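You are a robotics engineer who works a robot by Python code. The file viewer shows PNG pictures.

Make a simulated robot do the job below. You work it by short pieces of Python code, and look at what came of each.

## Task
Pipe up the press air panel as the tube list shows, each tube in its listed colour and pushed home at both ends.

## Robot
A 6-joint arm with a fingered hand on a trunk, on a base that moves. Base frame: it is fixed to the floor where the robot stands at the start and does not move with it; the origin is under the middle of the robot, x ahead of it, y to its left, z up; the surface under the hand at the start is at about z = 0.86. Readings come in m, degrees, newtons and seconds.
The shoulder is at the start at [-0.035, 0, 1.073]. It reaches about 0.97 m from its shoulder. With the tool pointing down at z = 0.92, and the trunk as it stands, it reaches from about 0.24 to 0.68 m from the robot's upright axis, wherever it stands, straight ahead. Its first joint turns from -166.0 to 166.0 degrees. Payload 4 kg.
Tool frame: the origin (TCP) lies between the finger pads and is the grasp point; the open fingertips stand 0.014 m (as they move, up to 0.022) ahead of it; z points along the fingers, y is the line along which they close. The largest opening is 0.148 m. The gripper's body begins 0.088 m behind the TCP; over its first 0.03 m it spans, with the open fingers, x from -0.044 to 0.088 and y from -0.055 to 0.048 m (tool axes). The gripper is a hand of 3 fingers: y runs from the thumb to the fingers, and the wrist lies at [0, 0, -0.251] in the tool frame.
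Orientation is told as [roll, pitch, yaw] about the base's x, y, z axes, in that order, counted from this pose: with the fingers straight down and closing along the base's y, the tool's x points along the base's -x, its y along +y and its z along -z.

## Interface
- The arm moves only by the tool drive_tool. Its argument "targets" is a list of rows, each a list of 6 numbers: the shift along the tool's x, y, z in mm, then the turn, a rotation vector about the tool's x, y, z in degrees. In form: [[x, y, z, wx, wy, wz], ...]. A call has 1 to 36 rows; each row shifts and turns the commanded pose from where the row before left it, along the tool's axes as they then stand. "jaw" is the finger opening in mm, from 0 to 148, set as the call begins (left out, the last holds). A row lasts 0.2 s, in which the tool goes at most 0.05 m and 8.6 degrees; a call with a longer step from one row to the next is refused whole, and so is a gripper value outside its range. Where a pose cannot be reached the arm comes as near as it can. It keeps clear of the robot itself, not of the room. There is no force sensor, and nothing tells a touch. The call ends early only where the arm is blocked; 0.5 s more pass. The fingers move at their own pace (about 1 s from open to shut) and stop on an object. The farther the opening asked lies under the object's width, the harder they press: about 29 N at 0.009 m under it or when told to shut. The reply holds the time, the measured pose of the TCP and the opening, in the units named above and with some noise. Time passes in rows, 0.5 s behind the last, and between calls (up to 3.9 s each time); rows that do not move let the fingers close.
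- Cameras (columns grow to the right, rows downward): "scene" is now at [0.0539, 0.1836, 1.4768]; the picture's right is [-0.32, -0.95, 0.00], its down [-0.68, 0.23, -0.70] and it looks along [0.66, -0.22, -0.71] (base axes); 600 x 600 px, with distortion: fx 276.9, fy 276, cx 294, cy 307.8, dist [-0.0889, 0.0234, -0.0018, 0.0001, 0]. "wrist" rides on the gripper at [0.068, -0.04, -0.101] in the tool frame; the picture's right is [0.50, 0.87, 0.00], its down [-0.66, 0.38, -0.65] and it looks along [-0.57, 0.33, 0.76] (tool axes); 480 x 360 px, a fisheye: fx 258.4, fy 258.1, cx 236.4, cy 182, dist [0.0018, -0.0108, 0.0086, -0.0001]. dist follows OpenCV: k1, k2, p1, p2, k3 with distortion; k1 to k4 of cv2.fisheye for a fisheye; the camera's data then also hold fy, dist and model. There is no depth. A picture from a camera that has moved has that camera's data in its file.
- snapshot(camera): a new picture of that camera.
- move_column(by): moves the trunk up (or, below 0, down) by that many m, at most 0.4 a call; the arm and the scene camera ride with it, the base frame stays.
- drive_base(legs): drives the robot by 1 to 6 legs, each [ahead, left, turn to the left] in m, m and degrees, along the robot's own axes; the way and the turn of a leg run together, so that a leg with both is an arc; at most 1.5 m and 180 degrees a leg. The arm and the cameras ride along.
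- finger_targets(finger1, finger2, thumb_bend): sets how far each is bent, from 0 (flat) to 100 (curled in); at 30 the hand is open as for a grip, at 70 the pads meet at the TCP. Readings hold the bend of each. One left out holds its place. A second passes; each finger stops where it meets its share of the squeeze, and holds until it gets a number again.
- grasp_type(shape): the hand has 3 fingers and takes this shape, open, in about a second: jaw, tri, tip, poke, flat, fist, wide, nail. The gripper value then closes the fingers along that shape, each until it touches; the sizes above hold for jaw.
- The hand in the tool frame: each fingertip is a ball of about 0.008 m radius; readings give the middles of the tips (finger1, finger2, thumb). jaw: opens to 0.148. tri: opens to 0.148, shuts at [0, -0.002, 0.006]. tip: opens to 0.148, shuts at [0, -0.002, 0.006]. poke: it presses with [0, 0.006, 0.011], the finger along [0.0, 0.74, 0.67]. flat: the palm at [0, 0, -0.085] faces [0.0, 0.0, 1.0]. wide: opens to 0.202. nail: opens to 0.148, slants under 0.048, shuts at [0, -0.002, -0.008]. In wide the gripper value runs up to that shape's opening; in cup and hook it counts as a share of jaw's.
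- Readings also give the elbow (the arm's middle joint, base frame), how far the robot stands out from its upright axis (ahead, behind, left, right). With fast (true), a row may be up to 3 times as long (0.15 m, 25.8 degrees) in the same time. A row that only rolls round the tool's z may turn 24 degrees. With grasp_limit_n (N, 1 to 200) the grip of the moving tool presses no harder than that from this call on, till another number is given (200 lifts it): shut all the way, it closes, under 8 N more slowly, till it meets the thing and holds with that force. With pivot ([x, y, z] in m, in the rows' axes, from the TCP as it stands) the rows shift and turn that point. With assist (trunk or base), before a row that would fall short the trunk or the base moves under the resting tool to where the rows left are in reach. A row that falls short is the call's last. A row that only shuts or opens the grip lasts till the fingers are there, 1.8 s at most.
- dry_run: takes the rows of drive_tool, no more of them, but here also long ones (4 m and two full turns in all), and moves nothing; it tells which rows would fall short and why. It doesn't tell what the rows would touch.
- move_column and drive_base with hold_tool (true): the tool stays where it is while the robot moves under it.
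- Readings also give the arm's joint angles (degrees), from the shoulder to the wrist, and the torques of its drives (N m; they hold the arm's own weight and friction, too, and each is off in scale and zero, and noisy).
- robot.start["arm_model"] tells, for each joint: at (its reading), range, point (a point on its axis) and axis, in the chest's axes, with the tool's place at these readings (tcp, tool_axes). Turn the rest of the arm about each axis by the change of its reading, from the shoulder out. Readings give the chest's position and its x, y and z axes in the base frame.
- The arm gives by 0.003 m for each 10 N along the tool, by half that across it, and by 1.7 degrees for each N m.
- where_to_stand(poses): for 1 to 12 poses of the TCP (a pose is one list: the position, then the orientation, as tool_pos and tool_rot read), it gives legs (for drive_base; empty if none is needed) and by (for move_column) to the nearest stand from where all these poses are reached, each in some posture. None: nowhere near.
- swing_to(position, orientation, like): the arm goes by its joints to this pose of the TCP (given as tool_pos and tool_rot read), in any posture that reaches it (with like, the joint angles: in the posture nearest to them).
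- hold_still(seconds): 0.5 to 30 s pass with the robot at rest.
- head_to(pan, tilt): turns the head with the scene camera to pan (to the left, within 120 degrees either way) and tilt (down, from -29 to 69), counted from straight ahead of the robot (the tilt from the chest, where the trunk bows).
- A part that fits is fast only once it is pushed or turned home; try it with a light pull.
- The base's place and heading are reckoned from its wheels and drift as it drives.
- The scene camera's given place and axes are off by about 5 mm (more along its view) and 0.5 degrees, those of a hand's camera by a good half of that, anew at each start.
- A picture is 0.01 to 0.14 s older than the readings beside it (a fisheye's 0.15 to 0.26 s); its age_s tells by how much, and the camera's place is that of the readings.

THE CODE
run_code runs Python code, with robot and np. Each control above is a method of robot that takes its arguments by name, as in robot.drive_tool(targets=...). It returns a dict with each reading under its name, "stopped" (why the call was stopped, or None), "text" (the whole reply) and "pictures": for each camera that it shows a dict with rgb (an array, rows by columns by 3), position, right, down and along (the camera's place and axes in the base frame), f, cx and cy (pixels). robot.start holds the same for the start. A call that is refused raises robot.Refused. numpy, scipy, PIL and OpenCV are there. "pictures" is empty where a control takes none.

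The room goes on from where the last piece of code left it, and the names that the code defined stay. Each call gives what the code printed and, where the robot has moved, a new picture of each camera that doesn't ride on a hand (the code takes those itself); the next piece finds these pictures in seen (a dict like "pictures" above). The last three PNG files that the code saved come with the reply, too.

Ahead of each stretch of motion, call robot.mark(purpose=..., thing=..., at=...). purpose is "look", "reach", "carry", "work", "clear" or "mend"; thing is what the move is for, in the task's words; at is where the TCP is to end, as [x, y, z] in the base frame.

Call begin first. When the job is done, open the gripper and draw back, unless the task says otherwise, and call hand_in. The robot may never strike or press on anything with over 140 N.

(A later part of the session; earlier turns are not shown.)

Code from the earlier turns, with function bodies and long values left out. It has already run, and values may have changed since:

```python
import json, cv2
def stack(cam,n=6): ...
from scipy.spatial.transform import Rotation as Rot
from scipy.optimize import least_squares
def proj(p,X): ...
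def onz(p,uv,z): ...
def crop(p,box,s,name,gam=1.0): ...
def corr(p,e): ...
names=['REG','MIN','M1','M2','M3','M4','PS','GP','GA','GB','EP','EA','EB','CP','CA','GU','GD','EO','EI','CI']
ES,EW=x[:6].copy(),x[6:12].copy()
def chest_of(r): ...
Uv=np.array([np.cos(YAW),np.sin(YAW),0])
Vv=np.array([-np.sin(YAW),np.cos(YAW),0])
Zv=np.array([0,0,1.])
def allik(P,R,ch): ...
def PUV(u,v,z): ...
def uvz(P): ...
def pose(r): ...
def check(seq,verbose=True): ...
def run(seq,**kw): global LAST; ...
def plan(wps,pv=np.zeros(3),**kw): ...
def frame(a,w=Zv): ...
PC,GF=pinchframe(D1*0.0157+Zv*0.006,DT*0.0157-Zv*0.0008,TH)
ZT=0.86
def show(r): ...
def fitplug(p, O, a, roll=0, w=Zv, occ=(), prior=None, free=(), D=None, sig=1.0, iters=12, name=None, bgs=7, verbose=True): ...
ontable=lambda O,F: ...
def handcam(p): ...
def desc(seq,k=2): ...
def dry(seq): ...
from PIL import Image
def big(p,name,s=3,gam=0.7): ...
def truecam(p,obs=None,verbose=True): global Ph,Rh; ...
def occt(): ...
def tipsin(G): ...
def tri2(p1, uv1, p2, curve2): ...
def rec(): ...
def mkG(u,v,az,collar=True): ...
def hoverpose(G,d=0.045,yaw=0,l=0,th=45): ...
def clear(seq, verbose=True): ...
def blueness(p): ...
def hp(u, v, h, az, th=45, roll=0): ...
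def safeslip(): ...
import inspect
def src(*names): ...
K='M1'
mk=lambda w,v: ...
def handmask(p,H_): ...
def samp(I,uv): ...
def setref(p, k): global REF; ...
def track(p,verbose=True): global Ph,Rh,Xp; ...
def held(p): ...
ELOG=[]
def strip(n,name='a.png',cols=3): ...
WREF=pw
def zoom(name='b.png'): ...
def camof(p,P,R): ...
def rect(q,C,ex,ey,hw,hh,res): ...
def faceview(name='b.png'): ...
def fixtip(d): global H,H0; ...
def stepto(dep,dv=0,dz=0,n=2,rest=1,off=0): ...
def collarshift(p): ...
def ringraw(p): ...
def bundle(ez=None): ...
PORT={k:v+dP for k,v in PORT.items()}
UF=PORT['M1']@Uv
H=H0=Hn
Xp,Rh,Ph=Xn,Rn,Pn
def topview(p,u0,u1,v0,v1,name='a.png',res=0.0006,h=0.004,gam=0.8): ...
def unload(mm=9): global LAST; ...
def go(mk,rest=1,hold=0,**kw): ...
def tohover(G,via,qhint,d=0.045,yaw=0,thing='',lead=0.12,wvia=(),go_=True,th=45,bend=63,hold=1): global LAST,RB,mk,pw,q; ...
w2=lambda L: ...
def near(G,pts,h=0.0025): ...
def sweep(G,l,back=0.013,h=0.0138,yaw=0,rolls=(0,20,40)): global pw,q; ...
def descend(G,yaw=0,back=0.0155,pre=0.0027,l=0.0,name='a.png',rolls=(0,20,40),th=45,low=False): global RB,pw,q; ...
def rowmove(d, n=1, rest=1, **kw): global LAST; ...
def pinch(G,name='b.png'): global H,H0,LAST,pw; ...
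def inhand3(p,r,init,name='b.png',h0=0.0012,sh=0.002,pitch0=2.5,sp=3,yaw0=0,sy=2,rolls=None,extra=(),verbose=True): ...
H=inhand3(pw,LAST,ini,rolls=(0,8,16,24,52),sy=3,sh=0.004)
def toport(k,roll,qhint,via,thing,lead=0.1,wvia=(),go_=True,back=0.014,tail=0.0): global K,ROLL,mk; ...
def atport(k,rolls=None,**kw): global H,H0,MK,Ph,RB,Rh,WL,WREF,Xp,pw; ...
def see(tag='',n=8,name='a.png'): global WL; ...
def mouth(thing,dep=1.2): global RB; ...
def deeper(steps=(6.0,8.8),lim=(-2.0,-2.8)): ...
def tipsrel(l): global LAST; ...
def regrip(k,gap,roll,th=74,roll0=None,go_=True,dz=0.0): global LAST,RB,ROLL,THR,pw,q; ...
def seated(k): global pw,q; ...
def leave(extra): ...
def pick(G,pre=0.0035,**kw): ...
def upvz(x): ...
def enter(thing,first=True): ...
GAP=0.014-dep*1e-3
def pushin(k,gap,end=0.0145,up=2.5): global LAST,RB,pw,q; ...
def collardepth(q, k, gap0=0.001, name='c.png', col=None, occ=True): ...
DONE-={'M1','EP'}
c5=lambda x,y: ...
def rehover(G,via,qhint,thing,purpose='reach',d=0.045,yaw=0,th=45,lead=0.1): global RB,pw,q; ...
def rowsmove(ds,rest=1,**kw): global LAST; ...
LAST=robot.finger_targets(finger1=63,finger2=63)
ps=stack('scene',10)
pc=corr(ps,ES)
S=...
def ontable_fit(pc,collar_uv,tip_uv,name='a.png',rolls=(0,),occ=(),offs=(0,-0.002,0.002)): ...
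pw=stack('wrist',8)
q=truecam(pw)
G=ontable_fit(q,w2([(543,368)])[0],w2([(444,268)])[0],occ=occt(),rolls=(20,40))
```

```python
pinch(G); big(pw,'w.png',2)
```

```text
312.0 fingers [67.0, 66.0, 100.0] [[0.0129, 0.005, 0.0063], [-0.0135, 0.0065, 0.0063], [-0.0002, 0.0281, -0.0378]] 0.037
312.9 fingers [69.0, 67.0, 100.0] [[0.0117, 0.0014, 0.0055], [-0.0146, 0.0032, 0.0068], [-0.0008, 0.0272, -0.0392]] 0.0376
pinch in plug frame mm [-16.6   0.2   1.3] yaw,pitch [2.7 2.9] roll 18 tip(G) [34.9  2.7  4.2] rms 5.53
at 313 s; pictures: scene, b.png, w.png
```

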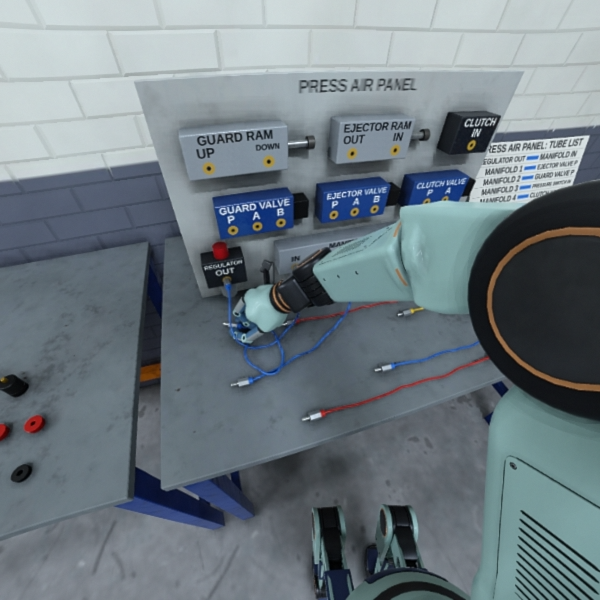

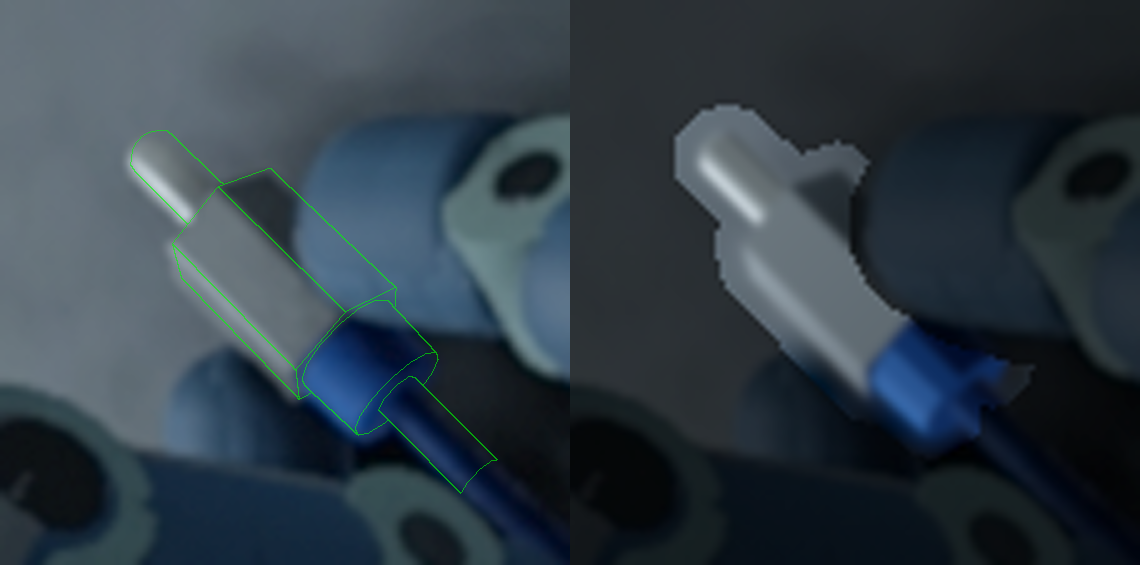

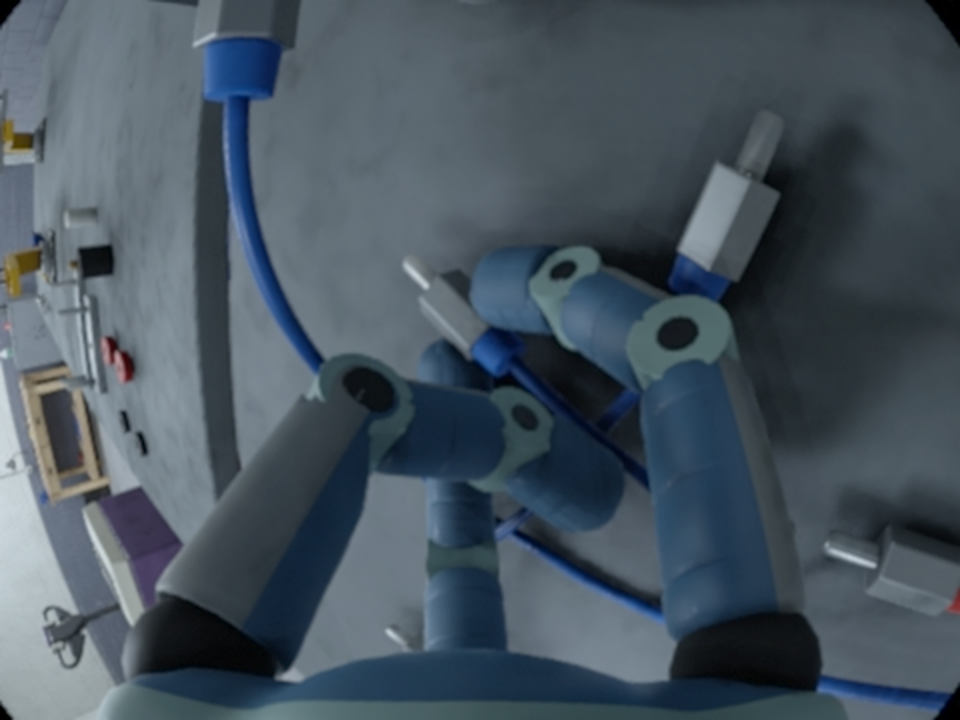

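```python
robot.mark(purpose='mend',thing='blue tube 2: lift it out of the tangle',at=PUV(.51,.125,1.30).tolist())
seq=plan([hp(.520,.140,.020,58),hp(.508,.112,.06,58),hp(.505,.11,.15,58)],PC,w=6,v=0.028); desc(seq); check(seq); clear(seq)
if dry(seq): run(seq+[seq[-1]])
ps=stack('scene',4); crop(ps,(190,220,400,410),4,'a.png',0.8); pw=stack('wrist',4); big(pw,'w.png',2)
```

```text
[0.54  0.177 0.868] az 58 el 0 roll 0
[0.521 0.138 0.884] az 58 el 0 roll 0
[0.512 0.117 0.93 ] az 58 el 0 roll 0
[0.51  0.116 0.983] az 58 el 0 roll 0
[0.509 0.116 1.009] az 58 el 0 roll 0
[0.509 0.116 1.009] az 58 el 0 roll 0
rows 9 ok True ikerr 0.0 qend [-13.   1. 103.  49.  52.  91.] min [-21.   1. 103.  49.  35.  71.] max [-13.  16. 110.  65.  52.  91.] step [3. 3. 2. 3. 3. 5.] zmin 0.8586 umax 0.5979
panel clearance mm 23.1 (0, 'cam')
t 315.4 err mm [ 0.7 -1.7  1.7] deg 0.25 q [-13.0, 1.0, 0.0, 102.3, 48.4, 52.1, 90.9]
at 315 s; pictures: scene, a.png, w.png
```

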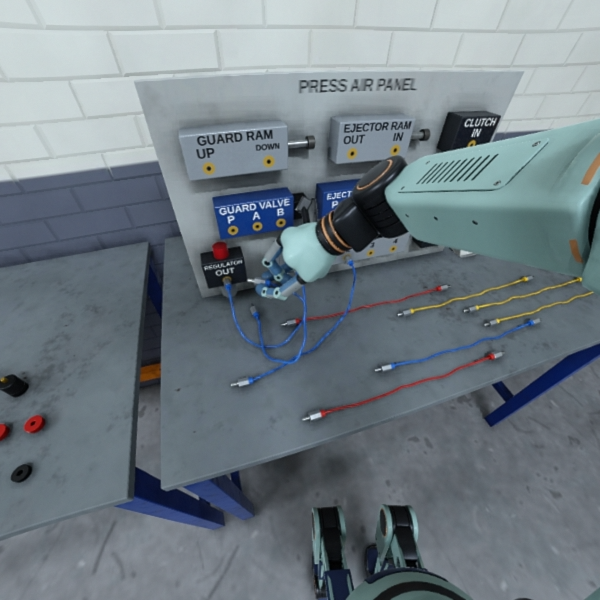

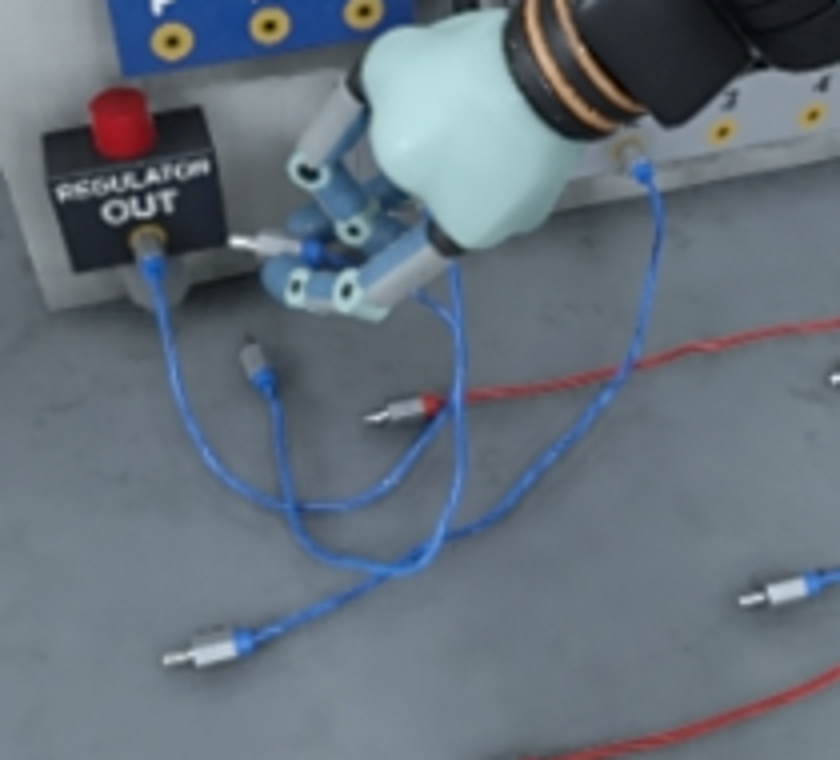

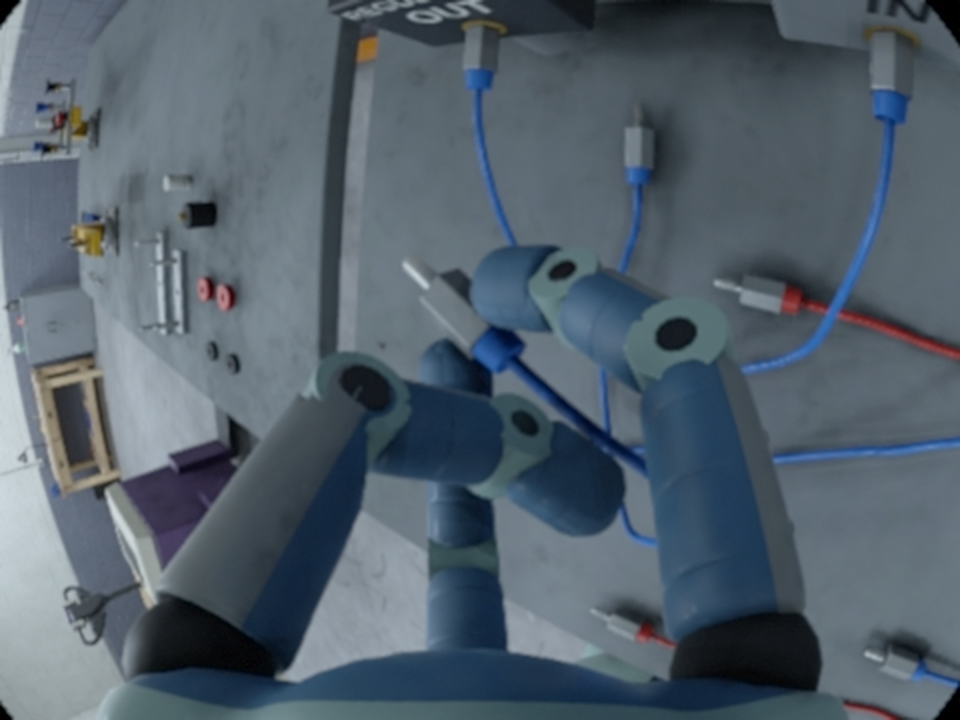

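```python
up=plan([hp(.535,.135,.33,55),hp(.55,.15,.462,50)],PC,w=6,v=0.035)
A0=np.array([.55,.15]); A1=np.array([.385,.175])
mv=[hp(*(A0+(A1-A0)*f),.462,50) for f in np.arange(1,7)/6]
seq=up+[up[-1]]+mv; desc(seq); check(seq); clear(seq); print(dry(seq))
```

```text
[0.511 0.115 1.018] az 58 el 0 roll 0
[0.521 0.124 1.072] az 57 el 0 roll 0
[0.532 0.133 1.134] az 56 el 0 roll 0
[0.541 0.141 1.196] az 55 el 0 roll 0
[0.548 0.149 1.258] az 52 el 0 roll 0
[0.554 0.154 1.313] az 50 el 0 roll 0
[0.555 0.155 1.321] az 50 el 0 roll 0
[0.5   0.163 1.321] az 50 el 0 roll 0
[0.445 0.172 1.321] az 50 el 0 roll 0
[0.39  0.18  1.321] az 50 el 0 roll 0
[0.39  0.18  1.321] az 50 el 0 roll 0
rows 19 ok False ikerr 0.0121 qend [-38. -15.  70.  15.  76. 149.] min [-38. -15.  14.  15.  52.  91.] max [-13.  22. 102.  48.  97. 149.] step [ 3. 12. 21.  3.  9.  6.] zmin 1.009 umax 0.599
panel clearance mm 22.1 (11, 'cam')
DRY: would fall short: row 12 (row 12: the arm is stretched; short by 0.005 m and 0.0 degrees; another posture of the arm reaches the last pose; with assist the robot looks for a place from which the rows are in reach)
fingertips at the last pose, as now bent (base frame): [[0.334, 0.285, 1.325], [0.31, 
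False
at 315 s; pictures: scene
```

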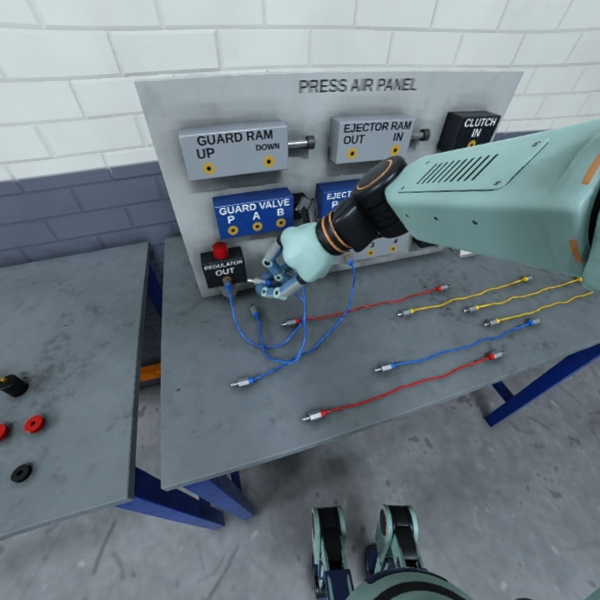

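```python
up=plan([hp(.535,.135,.33,52,58),hp(.55,.15,.462,48,68)],PC,w=6,v=0.035)
mv=[hp(*(A0+(A1-A0)*f),.462,48,68) for f in np.arange(1,7)/6]
seq=up+[up[-1]]+mv; ok=check(seq) and clear(seq)>0.01 and dry(seq)
if ok:
    run(seq+[seq[-1]]*2); ps=stack('scene',2); big(ps,'a.png',2); pw=stack('wrist',2); big(pw,'w.png',2)
```

```text
rows 19 ok True ikerr 0.0 qend [-27. -28.  95.  44.  51. 126.] min [-27. -28.  68.  44.  51.  91.] max [-13.   1. 102.  51.  59. 126.] step [3. 5. 6. 3. 1. 3.] zmin 1.009 umax 0.5758
panel clearance mm 47.1 (11, 'f12')
t 319.7 err mm [ 2.   0.4 -2.8] deg 0.23 q [-26.5, -27.8, 0.0, 95.8, 44.3, 50.9, 125.8]
at 321 s; pictures: scene, a.png, w.png
```

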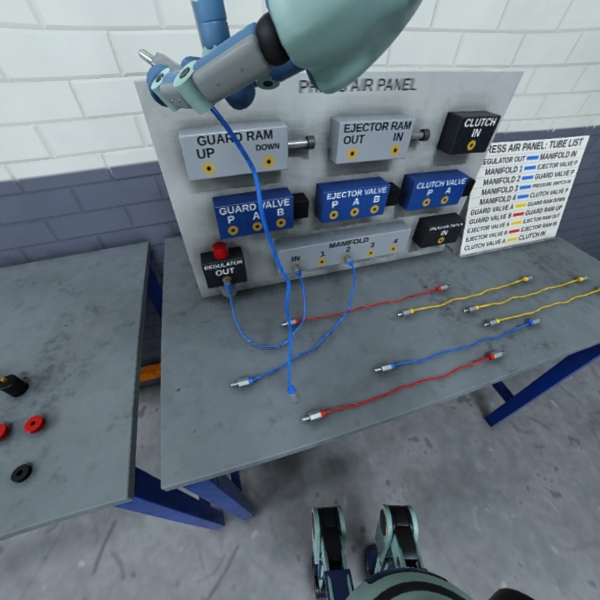

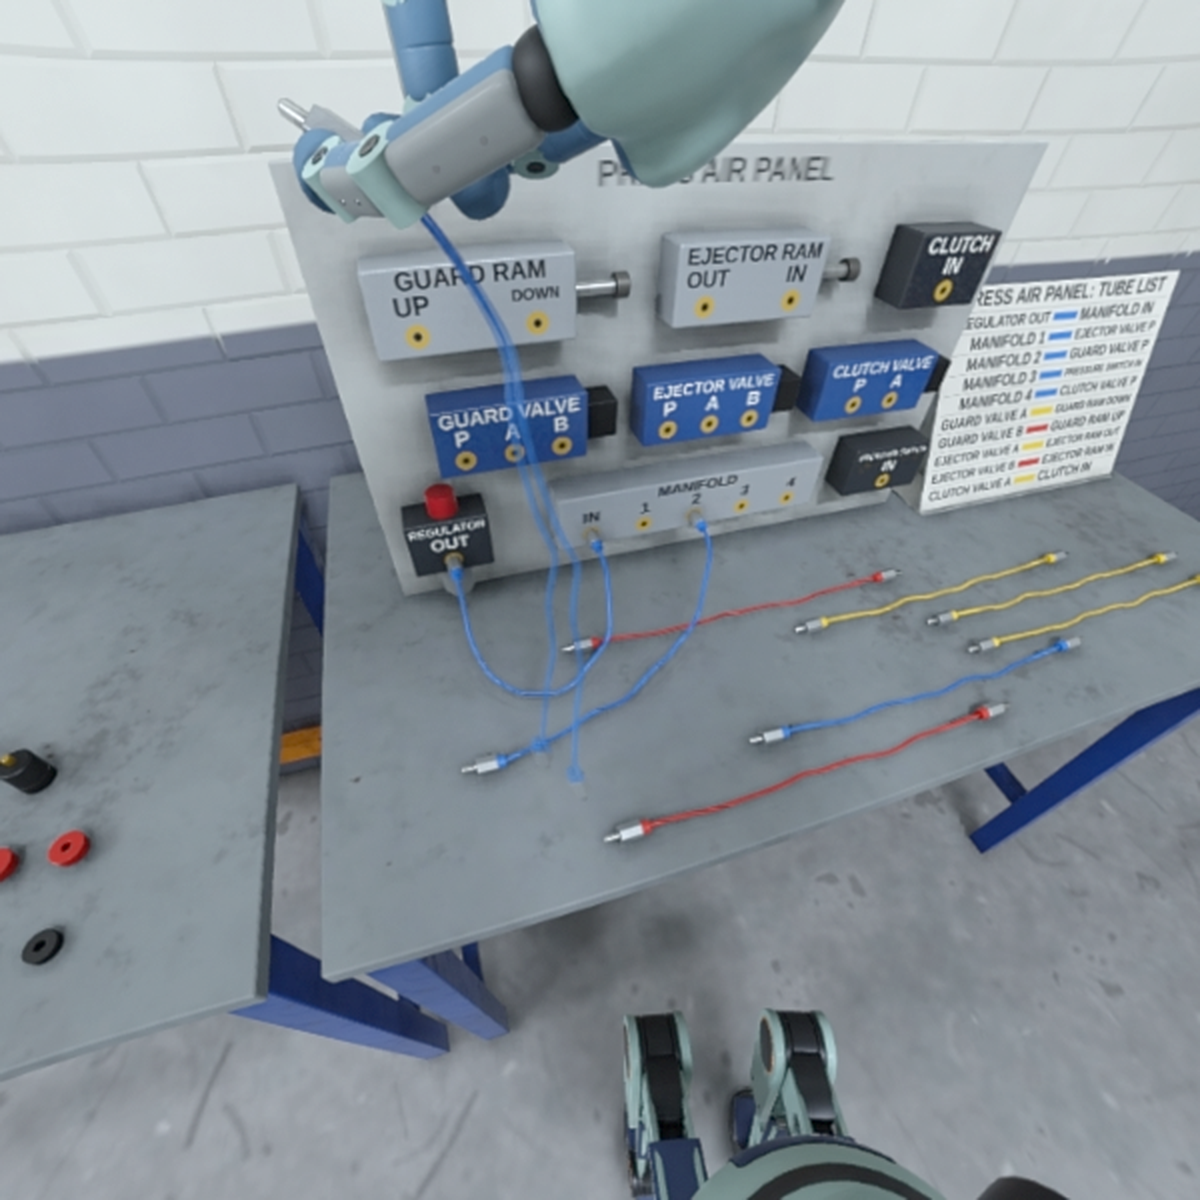

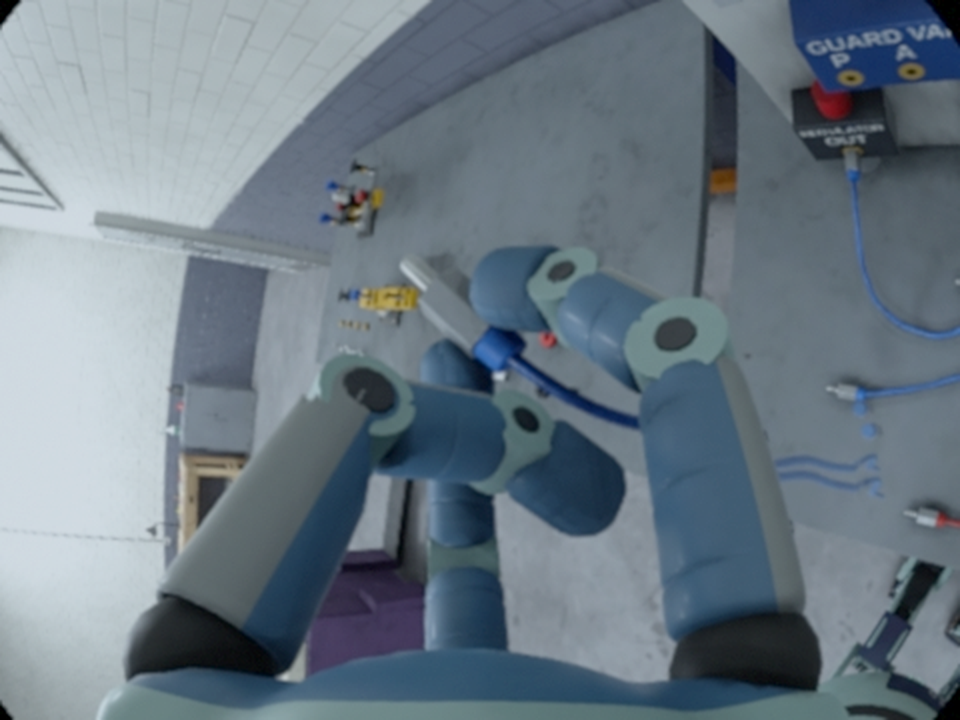

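```python
seq=plan([hp(.385,.175,.418,48,66)],PC,w=6,v=0.012); run(seq+[seq[-1]]*4)
ps=stack('scene',2); crop(ps,(200,300,400,440),5,'a.png',0.8); pw=stack('wrist',2); big(pw,'w.png',2)
```

```text
t 327.1 err mm [-3.2  0.4  2.1] deg 0.21 q [-26.6, -28.7, 0.0, 101.8, 44.8, 48.6, 123.0]
at 328 s; pictures: scene, a.png, w.png
```

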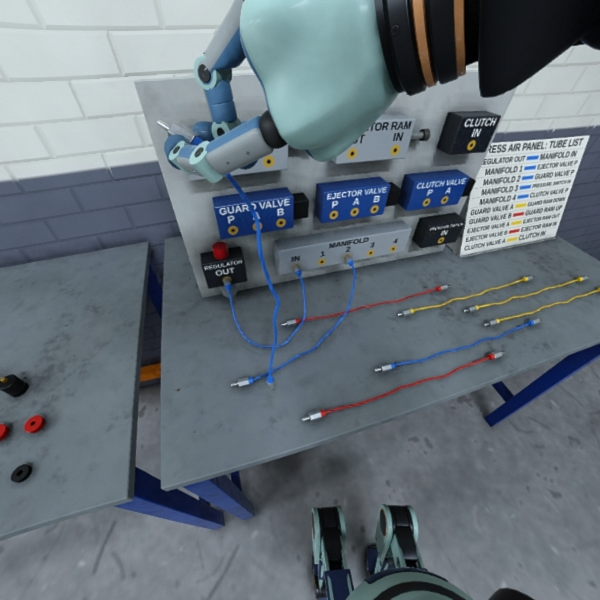

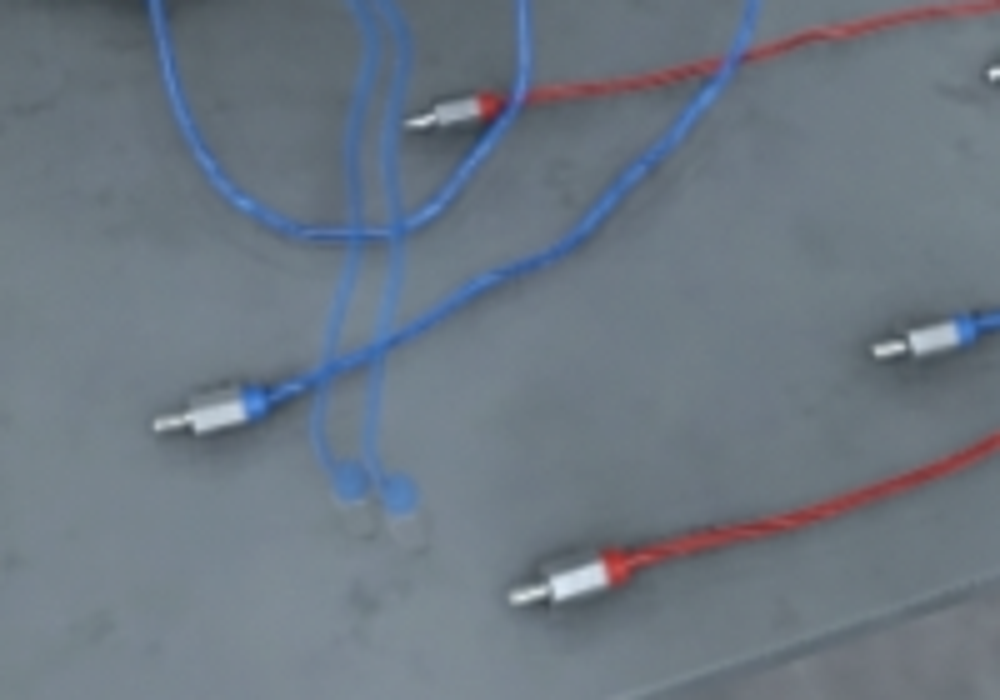

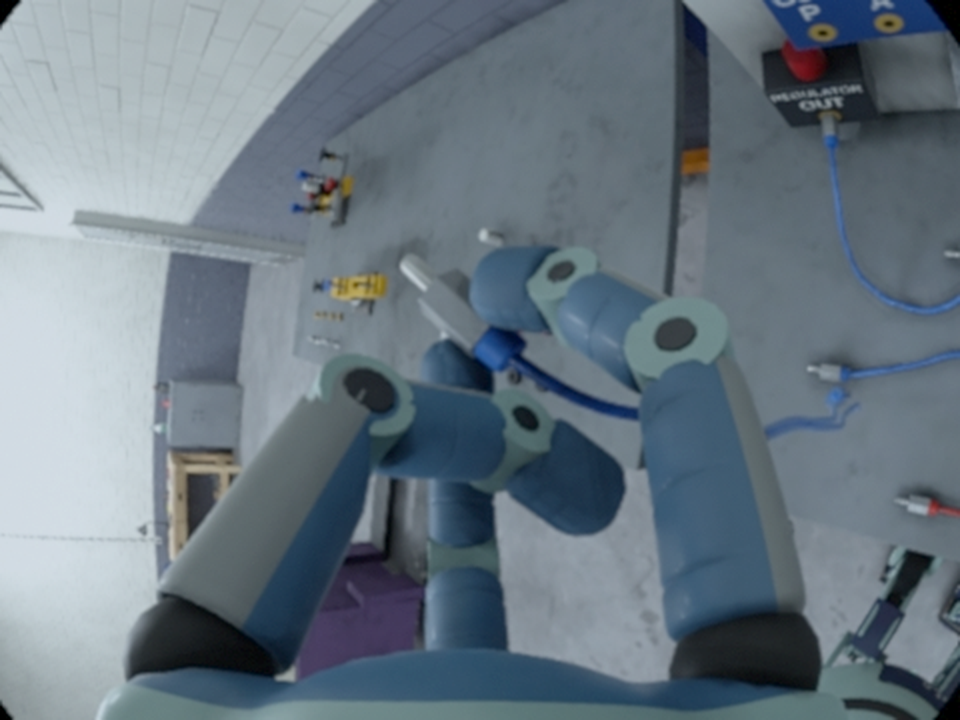

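```python
robot.mark(purpose='mend',thing='blue tube 2: lay the far end down',at=PUV(.40,.08,1.16).tolist())
seq=plan([hp(.400,.178,.390,48,64),hp(.402,.150,.357,46,61),hp(.402,.085,.295,42,56)],PC,w=6,v=0.014); ok=check(seq) and dry(seq)
if ok: run(seq+[seq[-1]]*2); ps=stack('scene',2); crop(ps,(200,300,400,440),5,'a.png',0.8)
```

```text
rows 15 ok True ikerr 0.0 qend [ -7. -27. 114.  53.  53. 105.] min [-27. -29. 102.  44.  46. 105.] max [ -7. -26. 114.  53.  53. 123.] step [2. 1. 1. 1. 1. 2.] zmin 1.1459 umax 0.4281
t 331.6 err mm [ 0.7  1.1 -1.2] deg 0.21 q [-7.0, -26.6, 0.0, 114.4, 53.3, 53.0, 104.0]
at 332 s; pictures: scene, a.png
```

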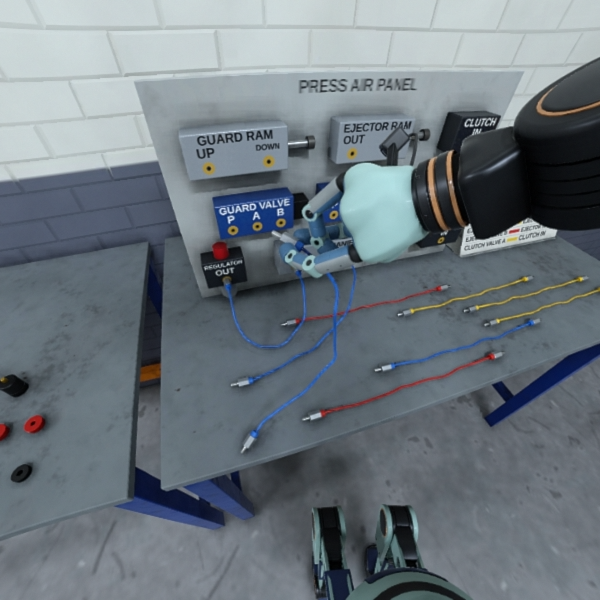

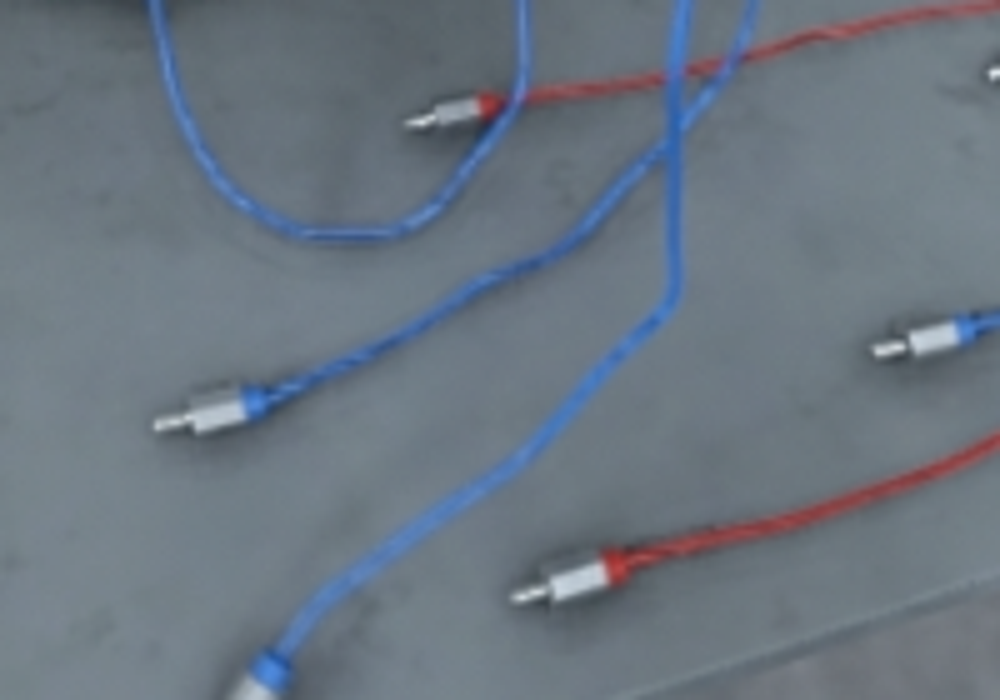

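```python
for az in (110,125,140): print(az,allik(*hoverpose(mkG(.35,.15,az),0),chest_of(LAST)))
topview(ps,0.24,0.66,-0.30,0.34,res=0.0007,name='b.png')
VIA=[PUV(.43,.0,1.09),PUV(.52,-.042,0.985)]
toport('M1',20,[-2,6,109,65,28,119],VIA,'',go_=False,lead=0.0)
```

```text
110 [array([-17.,  10., 116.,  42.,  67.,  45.]), array([ -17.,   10.,  116., -138.,  -67., -135.])]
125 [array([-19.,  15., 108.,  34.,  76.,  40.]), array([ -19.,   15.,  108., -146.,  -76., -140.])]
140 [array([-23.,  19., 101.,  27.,  83.,  35.]), array([ -23.,   19.,  101., -153.,  -83., -145.])]
[array([ -3.,   5., 109.,  59.,  25., 128.]), array([  -3.,    5.,  109., -121.,  -25.,  -52.])]
[0.409 0.083 1.151] az 41 el 11 roll 0
[0.414 0.033 1.123] az 28 el 9 roll 4
[ 0.439 -0.006  1.078] az 17 el 6 roll 9
[ 0.478 -0.026  1.03 ] az 10 el 2 roll 14
[ 0.522 -0.043  0.983] az 4 el -2 roll 17
[ 0.565 -0.043  0.945] az -1 el -3 roll 20
[ 0.572 -0.042  0.94 ] az -2 el -4 roll 20
rows 12 ok True ikerr 0.0 qend [ -3.   5. 109.  59.  25. 128.] min [ -7. -28. 109.  53.  25. 104.] max [  2.   5. 121.  59.  53. 128.] step [3. 5. 3. 1. 3. 3.] zmin 0.9246 umax 0.5793
panel clearance mm 43.5 (11, 'f21')
at 332 s; pictures: b.png
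```

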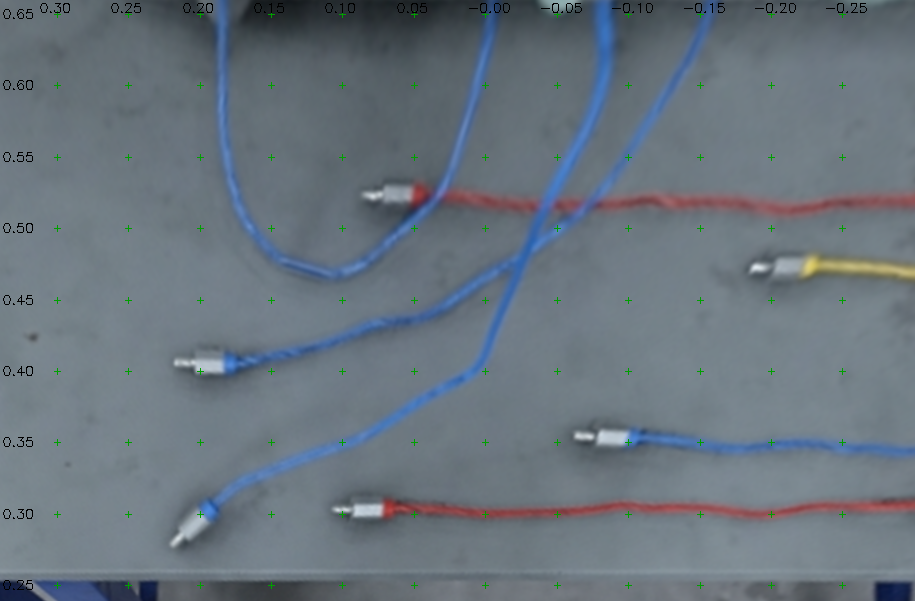

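```python
e=toport('M1',20,[-3,5,109,59,25,128],VIA,'blue tube 2, first end to manifold 1',lead=0.0)
```

```text
t 335.1 err mm [-0.9  0.1  0.4] deg 0.4 q [-2.9, 5.4, 0.0, 108.5, 58.3, 25.6, 128.5]
335.1 fingers [69.0, 67.0, 100.0] [[0.0117, 0.0014, 0.0055], [-0.0134, 0.0041, 0.0058], [-0.0008, 0.0272, -0.0392]] 0.0381
pinch in plug frame mm [-17.    0.1   1.3] yaw,pitch [3.5 6.3] roll 13 tip(G) [34.4  2.7  6.1] rms 3.63
  M1 [-1.1 -0.4] q 0.036 r 9.53 True
rings ['M1', 'GB'] cam shift uvz mm [0.3 1.4 0.1] res px [-0.03  0.03  0.03 -0.03]
tip-port uvz mm [-15.2  -1.5  -0.1] yaw,pitch [-0.6  3.3]
patches [('M1', 1472), ('GB', 1472)]
at 335 s; pictures: scene, b.png, w.png
```

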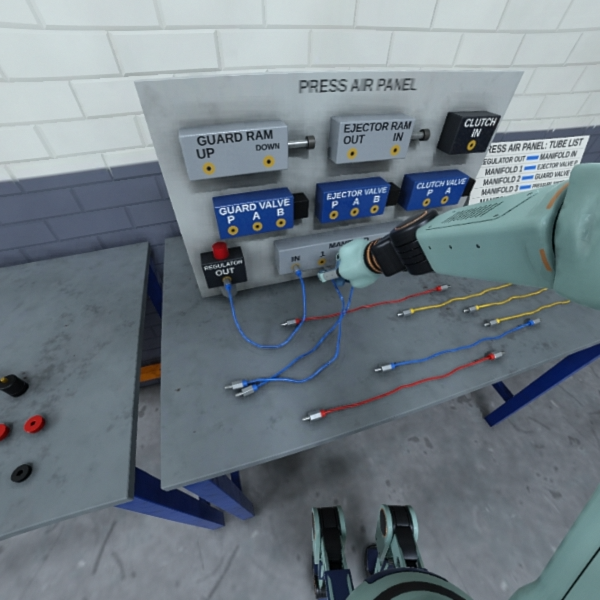

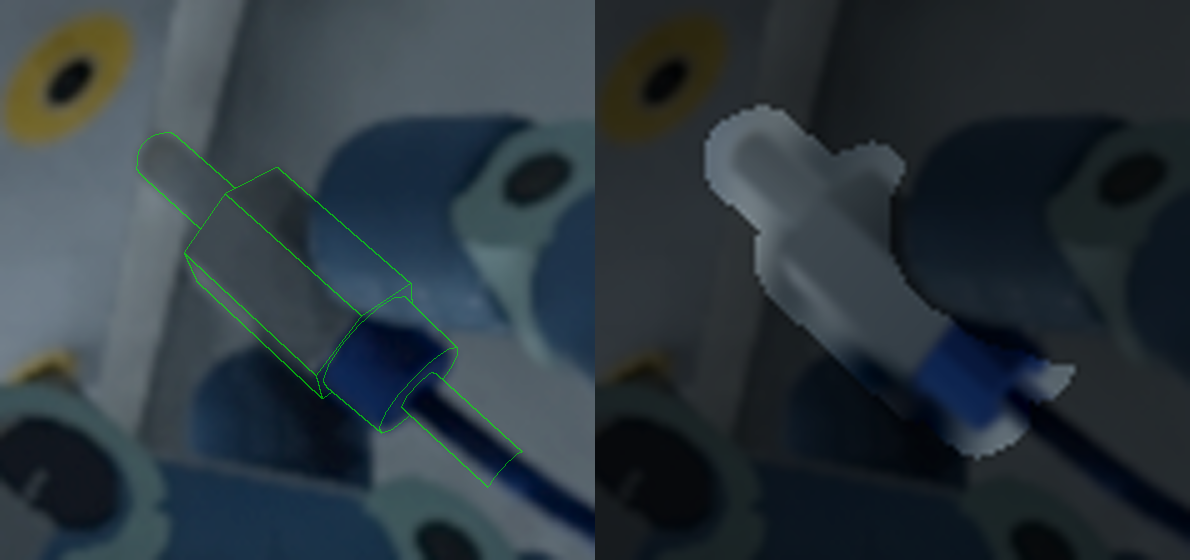

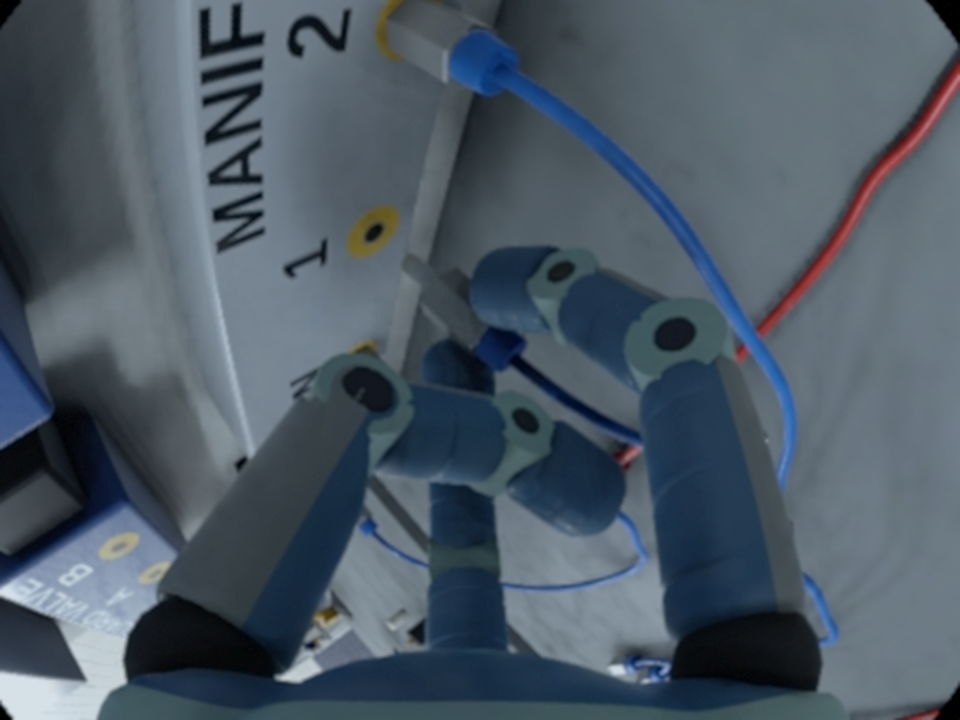

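```python
def enter(thing,first=True,steps=((5.5,0.6,-2.0),(9.0,1.2,-2.9),(10.5,1.5,-3.3))):
    n=0
    if first:
        eh,s,cc,f=mouth(thing,2.2); n=1
        if s[0]<-1.0 or cc<0.9: print('HALT at mouth'); return None
    for d,up,lim in steps:
        stepto(d,n=3,**upvz(up)); eh,s,cc,f=see(str(d)); n+=1
        if s[0]<lim or cc<0.88 or abs(s[1])>1.5: print('HALT'); break
        if eh[0]+s[0]>6.3: break
    ims=[l[-1] for l in ELOG[-n:]]; I=np.concatenate(ims,0); Image.fromarray(I).resize((I.shape[1]*3//4,I.shape[0]*3//4)).save('a.png'); return eh[0]+s[0]
r=mouth('blue tube 2 into manifold 1',2.0)
```

```text
t 336.4 err mm [-0.5  0.  -1.7] deg 0.53 q [-3.6, 8.2, 0.0, 102.2, 47.1, 29.4, 140.9]
mouth hand [0.4 1.  0.2] collar shift fwd,side [ 0.  -0.2] cc 0.987 depth 0.4 F [-1.3 -0.4  1.8]
at 337 s; pictures: scene, a.png
```

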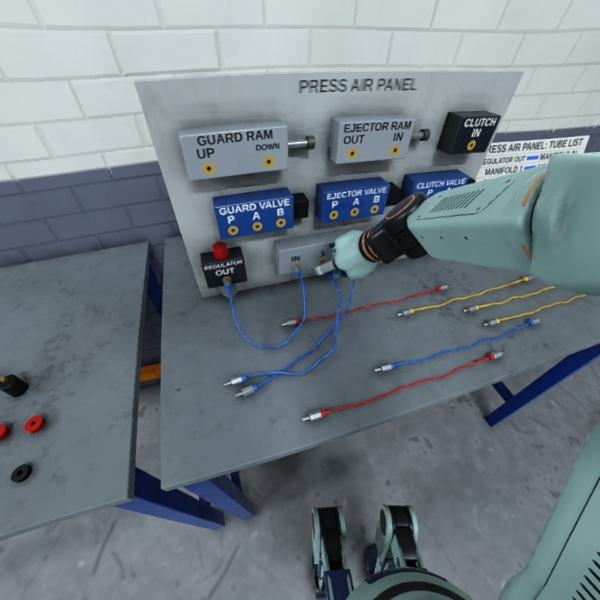

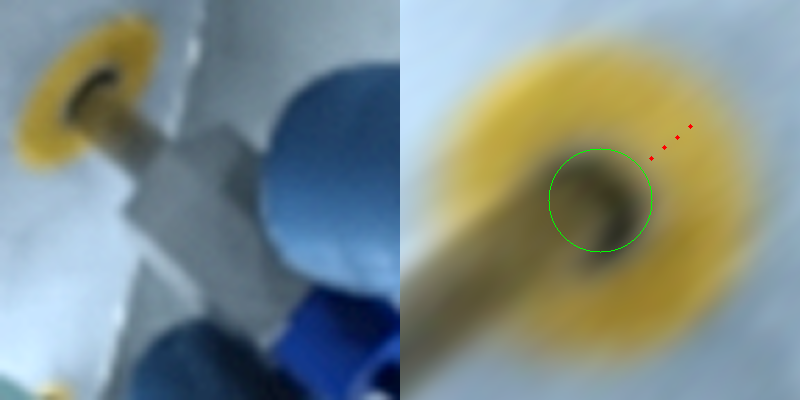

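```python
dep=enter('',first=False,steps=((3.0,0.1,-1.3),(6.0,0.6,-2.0),(9.0,1.2,-2.9),(10.5,1.5,-3.3)))
```

```text
t 338.1 err mm [ 0.6 -1.2  1.1] deg 0.0 q [-3.5, 8.7, 0.0, 101.5, 46.9, 29.6, 141.1]
3.0 hand [ 4.4 -2.2 -0.6] collar shift fwd,side [-0.1 -0.5] cc 0.978 depth 4.3 F [ 0.2 -0.2  1.2]
t 338.9 err mm [-0.6  0.5  0.8] deg 0.1 q [-3.9, 8.7, 0.0, 101.2, 46.1, 29.6, 142.1]
6.0 hand [5.6 0.4 1.4] collar shift fwd,side [-0.5  0.6] cc 0.975 depth 5.1 F [2.2 2.  1.8]
t 339.8 err mm [-1.4  0.1 -1.3] deg 0.0 q [-3.8, 9.2, 0.0, 100.5, 46.0, 29.8, 142.3]
9.0 hand [ 7.7  0.1 -0.2] collar shift fwd,side [-0.9  0.2] cc 0.994 depth 6.8 F [2.3 0.9 1.7]
at 340 s; pictures: scene, a.png
```

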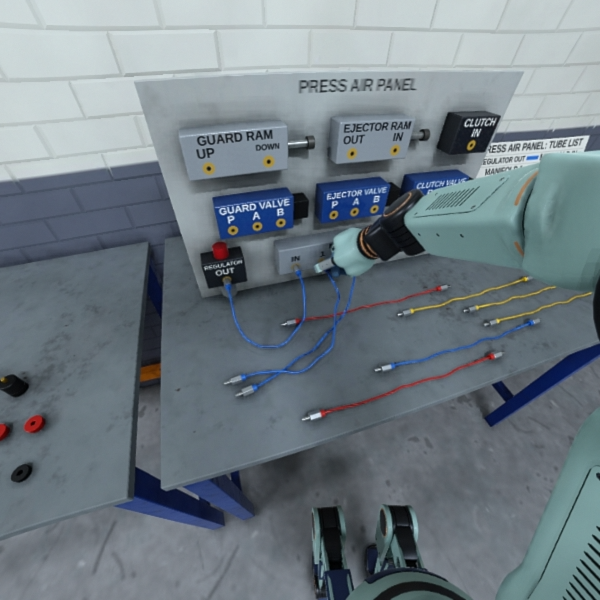

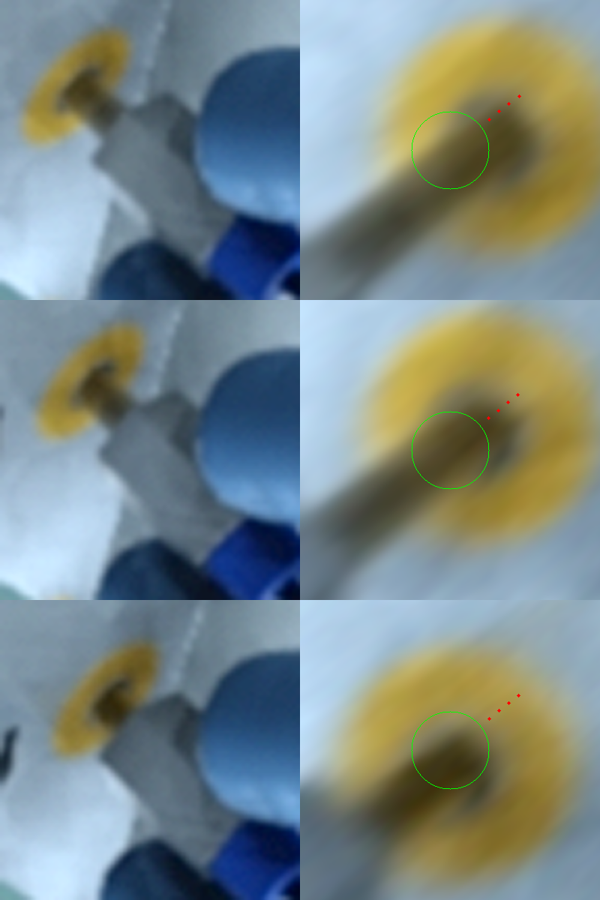

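```python
BLK=[(.225,.14,.928,.995),(.062,-.275,.928,.995),(-.345,-.43,.928,.995),(.177,.03,1.048,1.115),(-.033,-.18,1.048,1.115),(-.245,-.39,1.048,1.115),(.207,.04,1.168,1.235),(-.055,-.20,1.168,1.235),(-.31,-.405,1.168,1.235)]
def setref(p,k):
    global REF
    q=camof(p,Ph,Rh); m=handmask(p,H); I=cv2.GaussianBlur(p['rgb'].astype(np.float32),(0,0),0.7); pats=[]
    disc=lambda r,st: np.array([(a,b) for a in np.arange(-r,r+.1,st) for b in np.arange(-r,r+.1,st) if a*a+b*b<r*r])
    C=[(j,PORT[j],disc(13,0.6),True) for j in names if j not in DONE]+[(j+'l',PORT[j]+Zv*0.0225,disc(11,0.55),False) for j in names if abs(PORT[j]@Vv-PORT[k]@Vv)<0.14 and abs(PORT[j][2]-PORT[k][2])<0.01]
    b=[b for b in BLK if b[1]<PORT[k]@Vv<b[0] and b[2]<PORT[k][2]<b[3]][0]
    C+=[('t%d'%i,PUV(UF,v,b[3]-0.011),disc(9,0.45),False) for i,v in enumerate(np.arange(b[1]+0.016,b[0]-0.012,0.019)) if abs(v-PORT[k]@Vv)<0.09]
    for j,c,g,ring in C:
        if (c-q['position'])@q['along']<0.03: continue
        X=c+(g[:,:1]*Vv+g[:,1:]*Zv)*1e-3; uv=proj(q,X); ok=(uv[:,0]>6)&(uv[:,0]<473)&(uv[:,1]>6)&(uv[:,1]<353)&(np.hypot(uv[:,0]-238,uv[:,1]-182)<268)
        if ok.sum()<600: continue
        ok&=samp(m[...,None].astype(np.float32),uv)[:,0]<0.01; T=samp(I,uv)
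        if ok.sum()<600 or (np.ptp((T[:,0]-T[:,2])[ok])<25 if ring else T[ok,1].std()<0.18*T[ok,1].mean()): continue
        area=abs(np.linalg.det(np.linalg.lstsq(np.c_[g,np.ones(len(g))],uv,rcond=None)[0][:2]))*0.36
        if area<0.04: continue
        pats.append((j,X[ok],T[ok],g[ok],np.sqrt(min(area,1))))
    REF=dict(pats=pats,X=Ph+Rh@Xp,true=(Ph.copy(),Rh.copy()),read=pose(LAST),mask=m,k=k); print('patches',[a[0] for a in pats])
exec(inspect.getsource(track).replace('ok.sum()>350','ok.sum()>220'))
L_=LAST; R_=REF; Ph,Rh=R_['true']; Xp=Rh.T@(R_['X']-Ph); setref(WREF,K); REF['read']=R_['read']
for l in ELOG[-4:]:
    LAST=l[2]; track(l[1]); print(l[0],(uvz(Rh@(H0['tip']-Xp))*1000).round(1))
LAST=L_
GAP=0.0072; regrip(K,GAP,23,dz=0.0015); big(pw,'w.png',2)
```

```text
patches ['M1', 'GB', 'M1l', 'M2l', 't8', 't9', 't10']
track ['M1', 'GB', 'M1l', 'M2l', 't8', 't9', 't10'] corr mm [-1.22  0.16  2.25] deg [-0.07  0.07  0.05]
mouth [0.3 0.3 0.6]
track ['M1', 'M1l', 'M2l', 't8', 't9', 't10'] corr mm [-0.96  3.42  3.04] deg [0.02 5.66 0.78]
3.0 [ 2.6  1.9 -0.5]
track ['M1', 'GB', 'M1l', 'M2l', 't8', 't9', 't10'] corr mm [-1.54 -0.11  0.5 ] deg [-0.05  0.02  0.07]
6.0 [4.  0.3 1.9]
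track ['M1l', 'M2l', 't8', 't9', 't10'] corr mm [-0.26 -0.09  1.91] deg [-0.02  0.12  0.07]
9.0 [ 7.4 -0.   1.7]
rows 14 ok False ikerr 0.0 qend [ -5.   9. 129. 156.  47.  35.] min [ -5.   4. 100.  46.  24.  35.] max [ -3.   9. 130. 156.  47. 142.] step [ 1.  3.  9. 24.  4. 27.] zmin 0.9067 umax 0.5891
Traceback (most recent call last):
  File "code260", line 24, in <module>
    GAP=0.0072; regrip(K,GAP,23,dz=0.0015); big(pw,'w.png',2)
                ~~~~~~^^^^^^^^^^^^^^^^^^^^
  File "code221", line 11, in regrip
    if not ok: check(seq); raise RuntimeError('regrip path')
                           ^^^^^^^^^^^^^^^^^^^^^^^^^^^^^^^^^
RuntimeError: regrip path
at 340 s; pictures: none, as the robot has not moved
```

```python
def track(p,verbose=True):
    global Ph,Rh,Xp
    P0,R0_=REF['read']; Pt,Rt=REF['true']; P1,R1=pose(LAST); M=Rt@R0_.T; Pp=Pt+M@(P1-P0); Rp=M@R1; hq=handcam(p)
    I=cv2.GaussianBlur(p['rgb'].astype(np.float32),(0,0),0.7); mf=REF['mask'][...,None].astype(np.float32)
    def cam(x):
        R=Rot.from_rotvec(x[3:]*1e-2).as_matrix()@Rp; P=Pp+x[:3]*1e-3; return camof(p,P,R),P,R
    x=np.zeros(6)
    for it in range(2):
        q=cam(x)[0]; use=[]
        for j,X,T,g,w in REF['pats']:
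            uv=proj(q,X); ok=(uv[:,0]>5)&(uv[:,0]<474)&(uv[:,1]>5)&(uv[:,1]<354)&(np.hypot(uv[:,0]-238,uv[:,1]-182)<270)&(samp(mf,uv)[:,0]<0.01)
            if ok.sum()>220:
                Q=np.linalg.qr(np.c_[np.ones(ok.sum()),g[ok]/10])[0]; t=T[ok]-Q@(Q.T@T[ok])
                if t.std()>4: use.append((j,X[ok],Q,t,w))
        def res(x):
            q=cam(x)[0]; r=[]
            for j,X,Q,t,w in use:
                Y=samp(I,proj(q,X)); y=Y-Q@(Q.T@Y); r.append(((t-y*np.linalg.norm(t)/(np.linalg.norm(y)+1e-6))*w/12).ravel())
            return np.r_[np.concatenate(r) if r else [],x[:3]/0.6,x[3:]/0.2]
        if it==0: x=min([np.r_[q['right']*a+q['down']*b,0,0,0] for a in (-2.4,-1.2,0,1.2,2.4) for b in (-2.4,-1.2,0,1.2,2.4)],key=lambda x:np.sum(res(x)**2))
        x=least_squares(res,x,jac=lambda x:np.stack([(res(x+d)-res(x-d))/0.1 for d in np.eye(6)*0.05],1),max_nfev=15,loss='soft_l1',f_scale=1.0).x
    q,Ph,Rh=cam(x); Xp=Rh.T@(REF['X']-Ph)
    if verbose or np.abs(x[:3]).max()>3.5 or len(use)<2: print('track',[u[0] for u in use],'corr mm',uvz(x[:3]).round(2),'deg',np.degrees(x[3:]*1e-2).round(2))
    return q
L_=LAST
for l in ELOG[-4:]:
    LAST=l[2]; track(l[1]); print(l[0],(uvz(Rh@(H0['tip']-Xp))*1000).round(1))
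LAST=L_
exec(inspect.getsource(check).replace('step.max()<25','step.max()<29'))
regrip(K,GAP,23,dz=0.0015); big(pw,'w.png',2)
```

```text
track ['M1', 'GB', 'M1l', 'M2l', 't8', 't9', 't10'] corr mm [-1.16  0.15  2.2 ] deg [-0.08 -0.   -0.01]
mouth [0.4 0.2 0.6]
track ['M1', 'GB', 'M1l', 'M2l', 't8', 't9', 't10'] corr mm [-1.43  1.36  1.02] deg [-0.08 -0.02 -0.01]
3.0 [ 2.9 -0.9  0.4]
track ['M1', 'GB', 'M1l', 'M2l', 't8', 't9', 't10'] corr mm [-1.49 -0.12  0.47] deg [-0.06 -0.04  0.01]
6.0 [4.1 0.3 1.9]
track ['M1l', 'M2l', 't8', 't9', 't10'] corr mm [-0.22 -0.09  1.86] deg [-0.04  0.08  0.04]
9.0 [ 7.5 -0.   1.6]
t 343.7 err mm [-0.3  0.1 -0.9] deg 0.33 q [-5.0, 9.1, 0.0, 129.1, 155.9, 47.4, 34.5]
rings ['EP', 'EA'] true-read uvz mm [-2.  -1.7 -1.2] deg 0.23
P3 [-40.3  -0.4  -0.3]
at 344 s; pictures: scene, c.png, w.png
```

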